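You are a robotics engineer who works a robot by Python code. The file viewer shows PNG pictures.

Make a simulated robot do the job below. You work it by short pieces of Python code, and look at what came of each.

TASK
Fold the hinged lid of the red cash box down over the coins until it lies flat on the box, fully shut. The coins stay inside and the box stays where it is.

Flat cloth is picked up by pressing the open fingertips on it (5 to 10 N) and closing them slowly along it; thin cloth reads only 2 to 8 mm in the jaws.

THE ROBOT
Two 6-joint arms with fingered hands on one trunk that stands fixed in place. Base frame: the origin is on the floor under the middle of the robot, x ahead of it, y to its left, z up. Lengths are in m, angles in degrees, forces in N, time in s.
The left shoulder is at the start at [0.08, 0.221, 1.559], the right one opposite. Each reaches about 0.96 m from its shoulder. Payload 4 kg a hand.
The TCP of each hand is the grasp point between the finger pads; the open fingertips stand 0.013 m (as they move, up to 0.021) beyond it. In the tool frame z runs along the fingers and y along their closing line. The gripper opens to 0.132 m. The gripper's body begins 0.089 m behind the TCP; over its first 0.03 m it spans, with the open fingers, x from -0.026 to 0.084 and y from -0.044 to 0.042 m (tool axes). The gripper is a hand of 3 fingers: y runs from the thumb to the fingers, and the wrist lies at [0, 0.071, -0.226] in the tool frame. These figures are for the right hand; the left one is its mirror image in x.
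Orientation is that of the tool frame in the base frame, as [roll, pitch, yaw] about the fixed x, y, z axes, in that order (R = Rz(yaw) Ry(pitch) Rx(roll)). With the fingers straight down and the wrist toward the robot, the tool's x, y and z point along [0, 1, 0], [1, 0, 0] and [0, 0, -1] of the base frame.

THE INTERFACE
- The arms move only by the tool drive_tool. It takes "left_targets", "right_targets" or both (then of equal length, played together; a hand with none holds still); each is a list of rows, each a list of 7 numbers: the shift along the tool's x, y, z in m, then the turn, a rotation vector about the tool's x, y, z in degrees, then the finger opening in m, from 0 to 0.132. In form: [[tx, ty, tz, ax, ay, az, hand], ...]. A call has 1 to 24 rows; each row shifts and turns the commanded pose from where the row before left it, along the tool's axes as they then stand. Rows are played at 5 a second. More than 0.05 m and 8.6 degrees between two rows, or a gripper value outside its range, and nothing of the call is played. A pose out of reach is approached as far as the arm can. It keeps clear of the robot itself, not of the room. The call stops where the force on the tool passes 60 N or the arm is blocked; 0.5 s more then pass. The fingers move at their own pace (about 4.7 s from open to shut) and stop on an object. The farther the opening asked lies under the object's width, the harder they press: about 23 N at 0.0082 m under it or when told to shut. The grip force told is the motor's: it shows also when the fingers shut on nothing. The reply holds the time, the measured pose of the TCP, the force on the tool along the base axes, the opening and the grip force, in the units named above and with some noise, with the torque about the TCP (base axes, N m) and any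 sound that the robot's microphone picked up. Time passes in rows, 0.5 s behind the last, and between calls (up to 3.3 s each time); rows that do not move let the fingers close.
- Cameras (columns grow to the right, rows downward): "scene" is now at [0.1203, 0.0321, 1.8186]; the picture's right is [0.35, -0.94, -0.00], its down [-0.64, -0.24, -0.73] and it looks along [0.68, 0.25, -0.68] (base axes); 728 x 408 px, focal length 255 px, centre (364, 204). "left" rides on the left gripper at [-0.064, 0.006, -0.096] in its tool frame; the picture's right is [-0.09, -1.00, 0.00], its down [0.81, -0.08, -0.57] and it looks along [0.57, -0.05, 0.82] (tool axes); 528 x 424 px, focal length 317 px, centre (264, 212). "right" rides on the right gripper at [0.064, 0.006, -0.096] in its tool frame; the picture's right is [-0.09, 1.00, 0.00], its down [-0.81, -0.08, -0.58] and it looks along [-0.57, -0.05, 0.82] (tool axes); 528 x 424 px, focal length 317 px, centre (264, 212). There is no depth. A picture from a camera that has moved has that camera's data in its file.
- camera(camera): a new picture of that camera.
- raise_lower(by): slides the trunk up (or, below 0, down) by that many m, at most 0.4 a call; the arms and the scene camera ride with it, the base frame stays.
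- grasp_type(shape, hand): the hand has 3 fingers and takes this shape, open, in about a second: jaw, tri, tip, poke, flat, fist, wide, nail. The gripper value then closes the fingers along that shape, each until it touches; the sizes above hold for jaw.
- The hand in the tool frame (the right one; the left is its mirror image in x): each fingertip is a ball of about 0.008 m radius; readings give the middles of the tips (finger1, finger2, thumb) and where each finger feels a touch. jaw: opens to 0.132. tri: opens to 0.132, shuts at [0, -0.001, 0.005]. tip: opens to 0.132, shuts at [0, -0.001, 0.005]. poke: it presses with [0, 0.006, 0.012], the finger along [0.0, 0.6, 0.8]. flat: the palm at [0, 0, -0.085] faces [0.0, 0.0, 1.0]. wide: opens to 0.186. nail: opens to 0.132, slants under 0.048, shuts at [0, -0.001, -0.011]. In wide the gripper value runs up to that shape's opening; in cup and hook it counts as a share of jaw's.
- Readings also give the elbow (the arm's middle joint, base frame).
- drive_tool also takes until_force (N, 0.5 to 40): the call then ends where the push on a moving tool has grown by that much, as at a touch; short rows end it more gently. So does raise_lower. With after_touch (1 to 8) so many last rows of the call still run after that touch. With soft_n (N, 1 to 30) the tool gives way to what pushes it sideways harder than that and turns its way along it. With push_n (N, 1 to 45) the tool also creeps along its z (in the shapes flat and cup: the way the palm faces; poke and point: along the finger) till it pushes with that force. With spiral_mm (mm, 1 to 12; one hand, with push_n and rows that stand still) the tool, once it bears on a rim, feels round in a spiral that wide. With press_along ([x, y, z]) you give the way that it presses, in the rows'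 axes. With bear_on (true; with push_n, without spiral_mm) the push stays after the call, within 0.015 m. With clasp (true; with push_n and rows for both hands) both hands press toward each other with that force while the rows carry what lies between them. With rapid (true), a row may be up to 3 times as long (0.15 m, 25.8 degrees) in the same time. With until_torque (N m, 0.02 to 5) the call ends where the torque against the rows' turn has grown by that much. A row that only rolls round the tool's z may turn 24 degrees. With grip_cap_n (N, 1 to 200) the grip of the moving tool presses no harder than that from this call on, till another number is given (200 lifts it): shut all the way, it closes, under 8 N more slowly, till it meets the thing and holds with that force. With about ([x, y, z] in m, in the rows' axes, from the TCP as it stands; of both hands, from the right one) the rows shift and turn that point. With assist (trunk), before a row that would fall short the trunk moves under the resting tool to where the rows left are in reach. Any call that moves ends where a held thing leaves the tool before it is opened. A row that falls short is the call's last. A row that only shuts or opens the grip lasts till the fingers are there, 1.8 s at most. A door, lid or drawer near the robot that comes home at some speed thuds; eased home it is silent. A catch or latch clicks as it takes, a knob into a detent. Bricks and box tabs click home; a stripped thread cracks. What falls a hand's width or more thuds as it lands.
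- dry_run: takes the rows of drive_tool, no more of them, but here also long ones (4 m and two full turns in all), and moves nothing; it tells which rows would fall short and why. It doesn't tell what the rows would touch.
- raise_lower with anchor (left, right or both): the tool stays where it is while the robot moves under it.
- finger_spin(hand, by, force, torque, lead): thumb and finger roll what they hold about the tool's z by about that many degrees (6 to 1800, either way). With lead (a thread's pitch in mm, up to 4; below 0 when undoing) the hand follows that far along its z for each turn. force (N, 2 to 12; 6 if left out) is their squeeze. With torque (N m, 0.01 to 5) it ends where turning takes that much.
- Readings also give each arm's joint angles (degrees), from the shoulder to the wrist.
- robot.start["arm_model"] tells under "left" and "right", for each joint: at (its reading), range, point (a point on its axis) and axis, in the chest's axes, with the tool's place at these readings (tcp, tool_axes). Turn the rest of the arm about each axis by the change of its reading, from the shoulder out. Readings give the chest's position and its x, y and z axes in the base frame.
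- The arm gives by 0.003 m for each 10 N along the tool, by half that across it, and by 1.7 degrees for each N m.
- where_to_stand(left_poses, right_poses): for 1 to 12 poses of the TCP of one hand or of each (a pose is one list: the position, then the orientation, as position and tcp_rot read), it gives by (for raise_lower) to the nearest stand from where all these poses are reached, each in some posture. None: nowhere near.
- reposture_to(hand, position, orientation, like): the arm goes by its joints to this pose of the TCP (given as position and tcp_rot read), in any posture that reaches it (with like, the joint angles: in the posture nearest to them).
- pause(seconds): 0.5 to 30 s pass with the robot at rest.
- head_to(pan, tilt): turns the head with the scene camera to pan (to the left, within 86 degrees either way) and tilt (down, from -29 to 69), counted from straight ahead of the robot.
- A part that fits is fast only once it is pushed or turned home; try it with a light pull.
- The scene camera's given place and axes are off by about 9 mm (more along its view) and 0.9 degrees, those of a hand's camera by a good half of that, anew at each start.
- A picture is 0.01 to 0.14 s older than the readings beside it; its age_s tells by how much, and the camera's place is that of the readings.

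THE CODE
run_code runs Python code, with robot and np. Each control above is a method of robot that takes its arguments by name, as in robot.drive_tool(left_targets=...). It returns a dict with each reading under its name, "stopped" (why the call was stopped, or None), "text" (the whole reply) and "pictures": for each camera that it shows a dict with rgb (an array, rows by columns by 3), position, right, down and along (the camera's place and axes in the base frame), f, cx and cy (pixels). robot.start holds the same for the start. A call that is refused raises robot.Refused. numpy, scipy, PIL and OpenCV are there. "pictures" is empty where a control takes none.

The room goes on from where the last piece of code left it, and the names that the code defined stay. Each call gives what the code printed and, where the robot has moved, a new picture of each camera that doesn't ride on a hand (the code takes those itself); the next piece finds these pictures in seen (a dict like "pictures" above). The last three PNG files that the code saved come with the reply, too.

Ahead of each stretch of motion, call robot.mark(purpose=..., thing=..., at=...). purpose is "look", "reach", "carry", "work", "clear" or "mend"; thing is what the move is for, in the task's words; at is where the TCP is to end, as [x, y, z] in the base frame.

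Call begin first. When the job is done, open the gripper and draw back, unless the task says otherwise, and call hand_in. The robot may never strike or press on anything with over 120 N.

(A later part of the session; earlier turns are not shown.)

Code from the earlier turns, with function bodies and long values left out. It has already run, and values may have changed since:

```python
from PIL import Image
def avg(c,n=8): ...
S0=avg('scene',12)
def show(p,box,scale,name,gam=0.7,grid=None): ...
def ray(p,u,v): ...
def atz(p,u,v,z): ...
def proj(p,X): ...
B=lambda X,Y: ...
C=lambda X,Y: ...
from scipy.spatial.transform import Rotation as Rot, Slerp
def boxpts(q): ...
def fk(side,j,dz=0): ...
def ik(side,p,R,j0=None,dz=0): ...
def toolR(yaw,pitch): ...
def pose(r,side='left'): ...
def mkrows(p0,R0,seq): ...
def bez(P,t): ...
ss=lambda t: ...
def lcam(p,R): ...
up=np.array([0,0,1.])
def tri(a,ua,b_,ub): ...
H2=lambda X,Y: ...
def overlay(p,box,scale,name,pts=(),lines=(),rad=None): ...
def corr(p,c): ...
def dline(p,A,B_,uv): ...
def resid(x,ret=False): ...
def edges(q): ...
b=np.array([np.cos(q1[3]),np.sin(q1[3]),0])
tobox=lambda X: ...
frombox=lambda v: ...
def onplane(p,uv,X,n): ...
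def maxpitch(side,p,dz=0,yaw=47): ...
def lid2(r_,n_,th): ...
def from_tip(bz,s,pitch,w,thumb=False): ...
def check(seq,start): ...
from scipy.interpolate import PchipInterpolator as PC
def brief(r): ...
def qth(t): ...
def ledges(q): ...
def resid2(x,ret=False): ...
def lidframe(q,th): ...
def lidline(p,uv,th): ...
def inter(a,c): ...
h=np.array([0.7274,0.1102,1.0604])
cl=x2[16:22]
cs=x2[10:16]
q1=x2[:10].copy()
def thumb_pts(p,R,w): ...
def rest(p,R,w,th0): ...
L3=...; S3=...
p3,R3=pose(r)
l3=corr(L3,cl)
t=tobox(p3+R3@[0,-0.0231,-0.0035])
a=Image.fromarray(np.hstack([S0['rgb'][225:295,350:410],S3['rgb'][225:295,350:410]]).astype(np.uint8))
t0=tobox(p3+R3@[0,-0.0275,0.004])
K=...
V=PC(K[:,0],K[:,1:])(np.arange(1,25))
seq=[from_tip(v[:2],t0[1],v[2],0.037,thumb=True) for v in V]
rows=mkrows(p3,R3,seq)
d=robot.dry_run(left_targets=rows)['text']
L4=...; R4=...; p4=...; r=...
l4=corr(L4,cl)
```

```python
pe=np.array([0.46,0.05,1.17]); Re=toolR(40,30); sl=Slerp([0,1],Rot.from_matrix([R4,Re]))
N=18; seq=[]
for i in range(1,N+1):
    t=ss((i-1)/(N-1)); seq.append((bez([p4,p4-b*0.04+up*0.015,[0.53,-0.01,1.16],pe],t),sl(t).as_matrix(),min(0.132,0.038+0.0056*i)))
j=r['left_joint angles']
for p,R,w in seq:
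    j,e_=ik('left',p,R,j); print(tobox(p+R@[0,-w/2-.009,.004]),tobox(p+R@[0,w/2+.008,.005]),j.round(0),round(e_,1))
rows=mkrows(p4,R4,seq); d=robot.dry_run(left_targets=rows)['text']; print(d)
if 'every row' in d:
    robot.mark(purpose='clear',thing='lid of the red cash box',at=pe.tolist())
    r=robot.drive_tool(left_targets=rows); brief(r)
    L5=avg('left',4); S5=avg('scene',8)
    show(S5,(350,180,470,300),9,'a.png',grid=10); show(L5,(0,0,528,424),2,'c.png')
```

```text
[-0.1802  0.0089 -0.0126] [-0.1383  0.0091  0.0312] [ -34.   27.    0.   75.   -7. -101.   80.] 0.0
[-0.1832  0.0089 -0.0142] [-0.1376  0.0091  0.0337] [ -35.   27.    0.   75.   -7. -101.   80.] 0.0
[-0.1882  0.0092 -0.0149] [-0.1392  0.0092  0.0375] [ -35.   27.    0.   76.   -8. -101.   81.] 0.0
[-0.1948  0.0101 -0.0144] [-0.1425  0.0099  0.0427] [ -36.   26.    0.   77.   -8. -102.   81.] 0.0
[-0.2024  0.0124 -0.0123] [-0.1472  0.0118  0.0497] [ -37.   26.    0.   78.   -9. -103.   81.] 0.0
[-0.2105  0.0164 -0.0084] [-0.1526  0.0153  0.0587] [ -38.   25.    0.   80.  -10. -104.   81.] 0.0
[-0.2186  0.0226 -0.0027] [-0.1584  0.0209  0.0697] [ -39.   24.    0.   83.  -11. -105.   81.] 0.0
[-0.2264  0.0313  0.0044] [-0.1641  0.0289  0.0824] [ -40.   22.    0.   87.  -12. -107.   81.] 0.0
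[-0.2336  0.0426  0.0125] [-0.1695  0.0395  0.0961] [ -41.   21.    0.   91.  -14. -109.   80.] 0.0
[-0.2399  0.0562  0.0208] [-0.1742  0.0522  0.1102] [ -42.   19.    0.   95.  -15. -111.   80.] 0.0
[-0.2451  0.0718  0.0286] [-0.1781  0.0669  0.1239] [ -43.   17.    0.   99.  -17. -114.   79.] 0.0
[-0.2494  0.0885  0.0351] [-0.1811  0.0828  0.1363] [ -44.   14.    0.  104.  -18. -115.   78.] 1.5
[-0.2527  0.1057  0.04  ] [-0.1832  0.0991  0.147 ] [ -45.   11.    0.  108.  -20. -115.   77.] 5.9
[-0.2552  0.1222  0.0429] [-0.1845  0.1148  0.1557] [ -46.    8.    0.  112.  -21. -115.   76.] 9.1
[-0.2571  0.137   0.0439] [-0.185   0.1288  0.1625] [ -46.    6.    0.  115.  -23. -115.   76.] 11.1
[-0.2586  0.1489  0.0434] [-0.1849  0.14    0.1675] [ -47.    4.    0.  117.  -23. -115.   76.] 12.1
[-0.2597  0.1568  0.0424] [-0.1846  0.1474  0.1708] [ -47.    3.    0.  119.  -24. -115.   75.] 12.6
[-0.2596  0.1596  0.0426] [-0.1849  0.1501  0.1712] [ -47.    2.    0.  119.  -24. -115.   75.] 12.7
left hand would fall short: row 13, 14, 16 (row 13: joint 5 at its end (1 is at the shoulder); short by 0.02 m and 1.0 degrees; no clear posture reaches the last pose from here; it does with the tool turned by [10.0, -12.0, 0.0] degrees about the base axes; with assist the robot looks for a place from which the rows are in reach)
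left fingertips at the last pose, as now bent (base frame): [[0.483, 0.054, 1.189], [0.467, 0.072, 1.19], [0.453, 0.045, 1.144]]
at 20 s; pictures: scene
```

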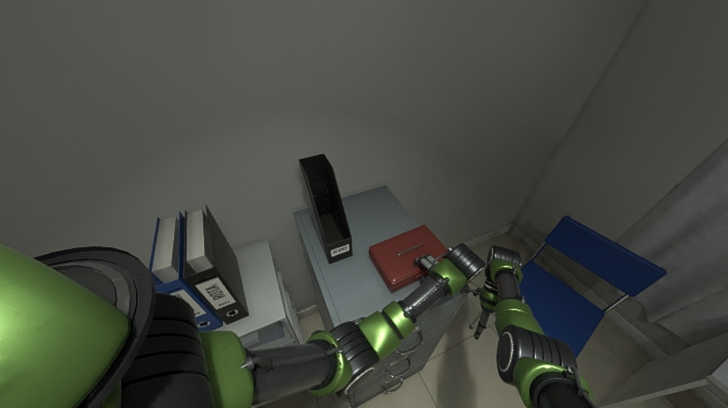

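```python
pe=np.array([0.46,0.05,1.165]); Re=toolR(36,22); sl=Slerp([0,1],Rot.from_matrix([R4,Re]))
N=18; seq=[]
for i in range(1,N+1):
    t=ss(i/N); seq.append((bez([p4,p4-b*0.04+up*0.015,[0.53,-0.01,1.155],pe],t),sl(t).as_matrix(),min(0.132,0.038+0.0056*i)))
rows=mkrows(p4,R4,seq); d=robot.dry_run(left_targets=rows)['text']; print(d)
if 'every row' in d:
    robot.mark(purpose='clear',thing='lid of the red cash box',at=pe.tolist())
    r=robot.drive_tool(left_targets=rows); brief(r)
    L5=avg('left',4); S5=avg('scene',8)
    overlay(corr(S5,cs),(350,180,470,300),9,'a.png',pts=[boxpts(qth(0))[k] for k in('rbL','rfL','rfR','bfL','loL','loR')]); show(L5,(0,0,528,424),2,'c.png')
```

```text
every row is in reach
left fingertips at the last pose, as now bent (base frame): [[0.481, 0.05, 1.187], [0.466, 0.069, 1.187], [0.456, 0.047, 1.138]]
clock: 23.9
left_position: [0.462, 0.0506, 1.1644]
left_tcp_rot: [112.4, -0.3, 125.8]
left_ft_force: [-0.1, 0.2, -0.2]
left_wrist_torque: [-0.01, -0.01, 0.03]
left_grip_width: 0.1318
left_gripper_force: 0.1
left_shape: jaw
left_fingertips: [[-0.0122, 0.0744, 0.0048], [0.0121, 0.0744, 0.0049], [0.0007, -0.0747, 0.0037]]
left_joint angles: [-50.1, 0.7, 0.0, 118.3, -30.4, -113.7, 72.0]
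left_elbow: [0.1093, 0.193, 1.1852]
left joints allow a turn about the tool's z of: [0.0, -90.0]
chest position: [0.0038, 0.001, 1.5587]
stopped None
at 24 s; pictures: scene, a.png, c.png
```

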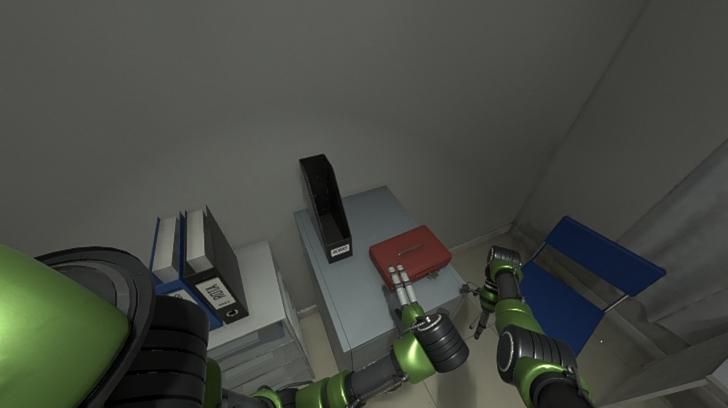

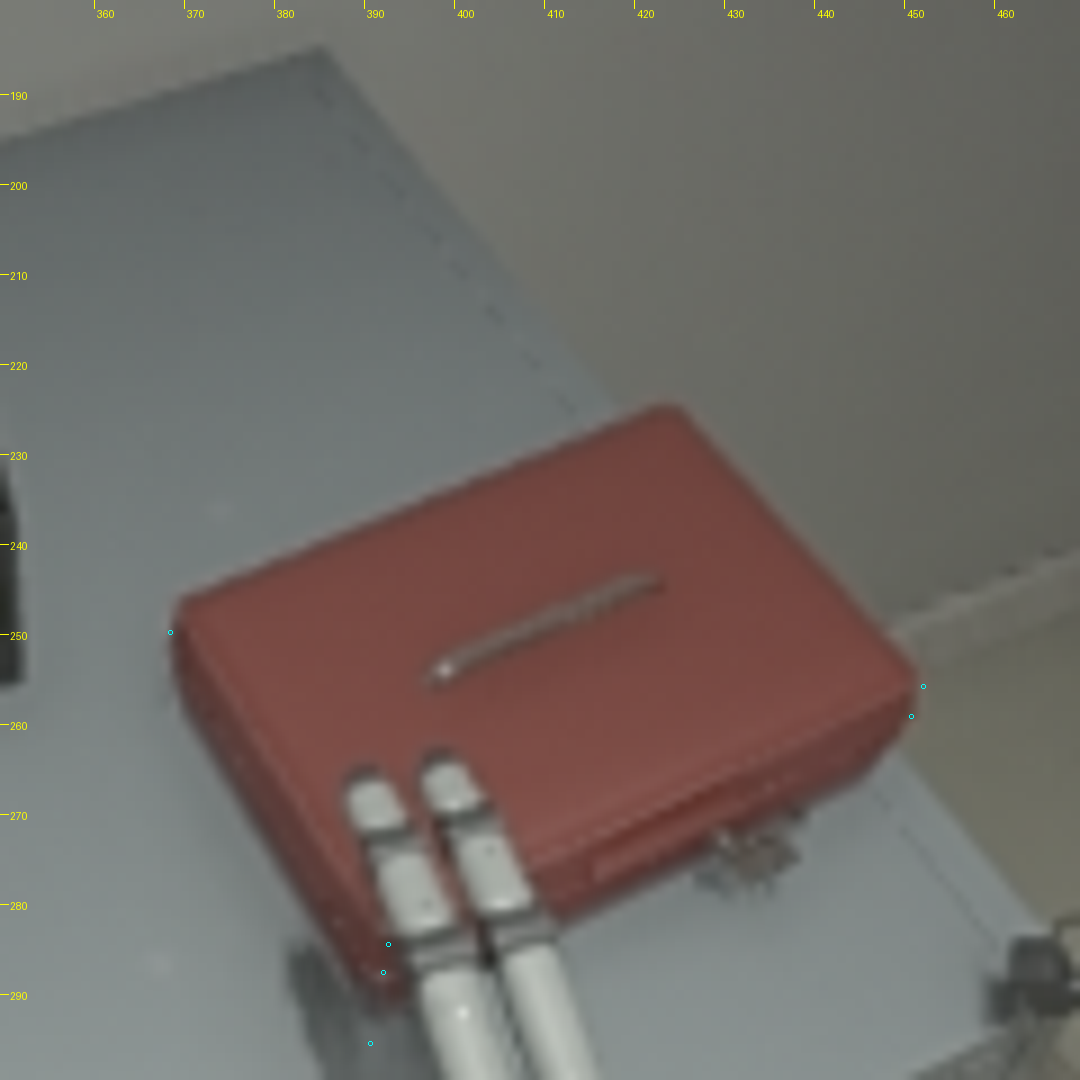

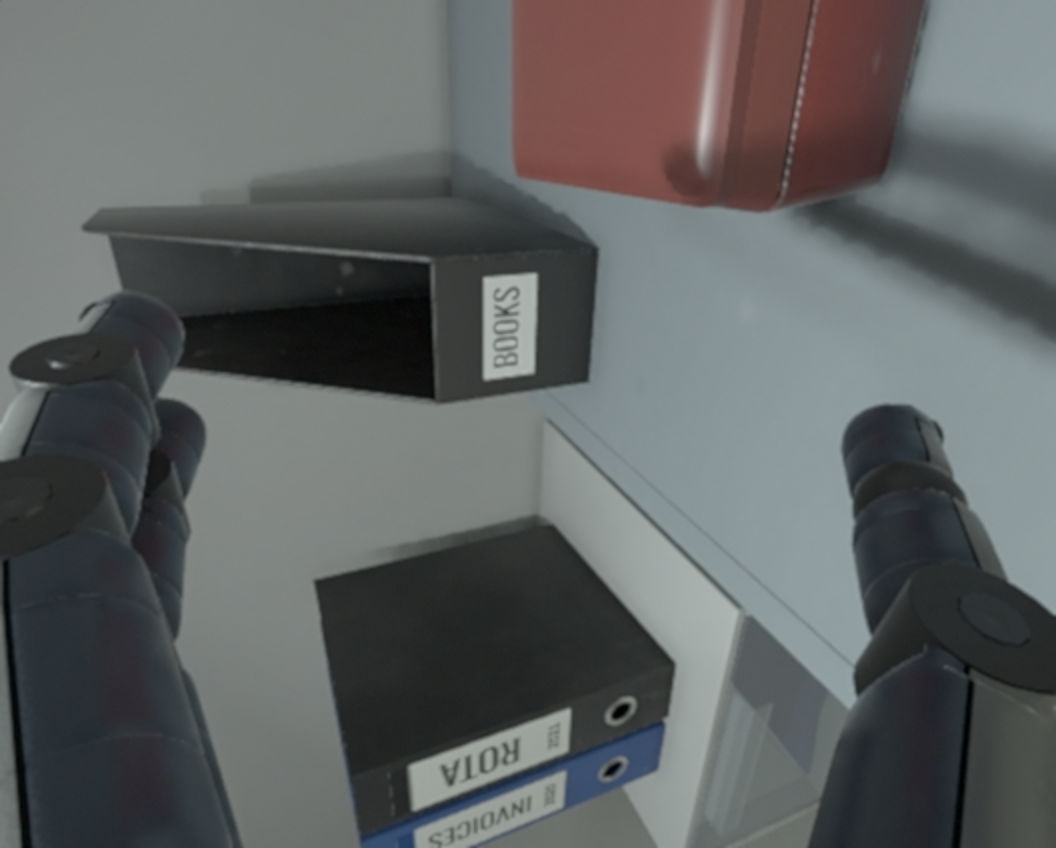

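Request:
hand_in()

```text
Handed in.
```

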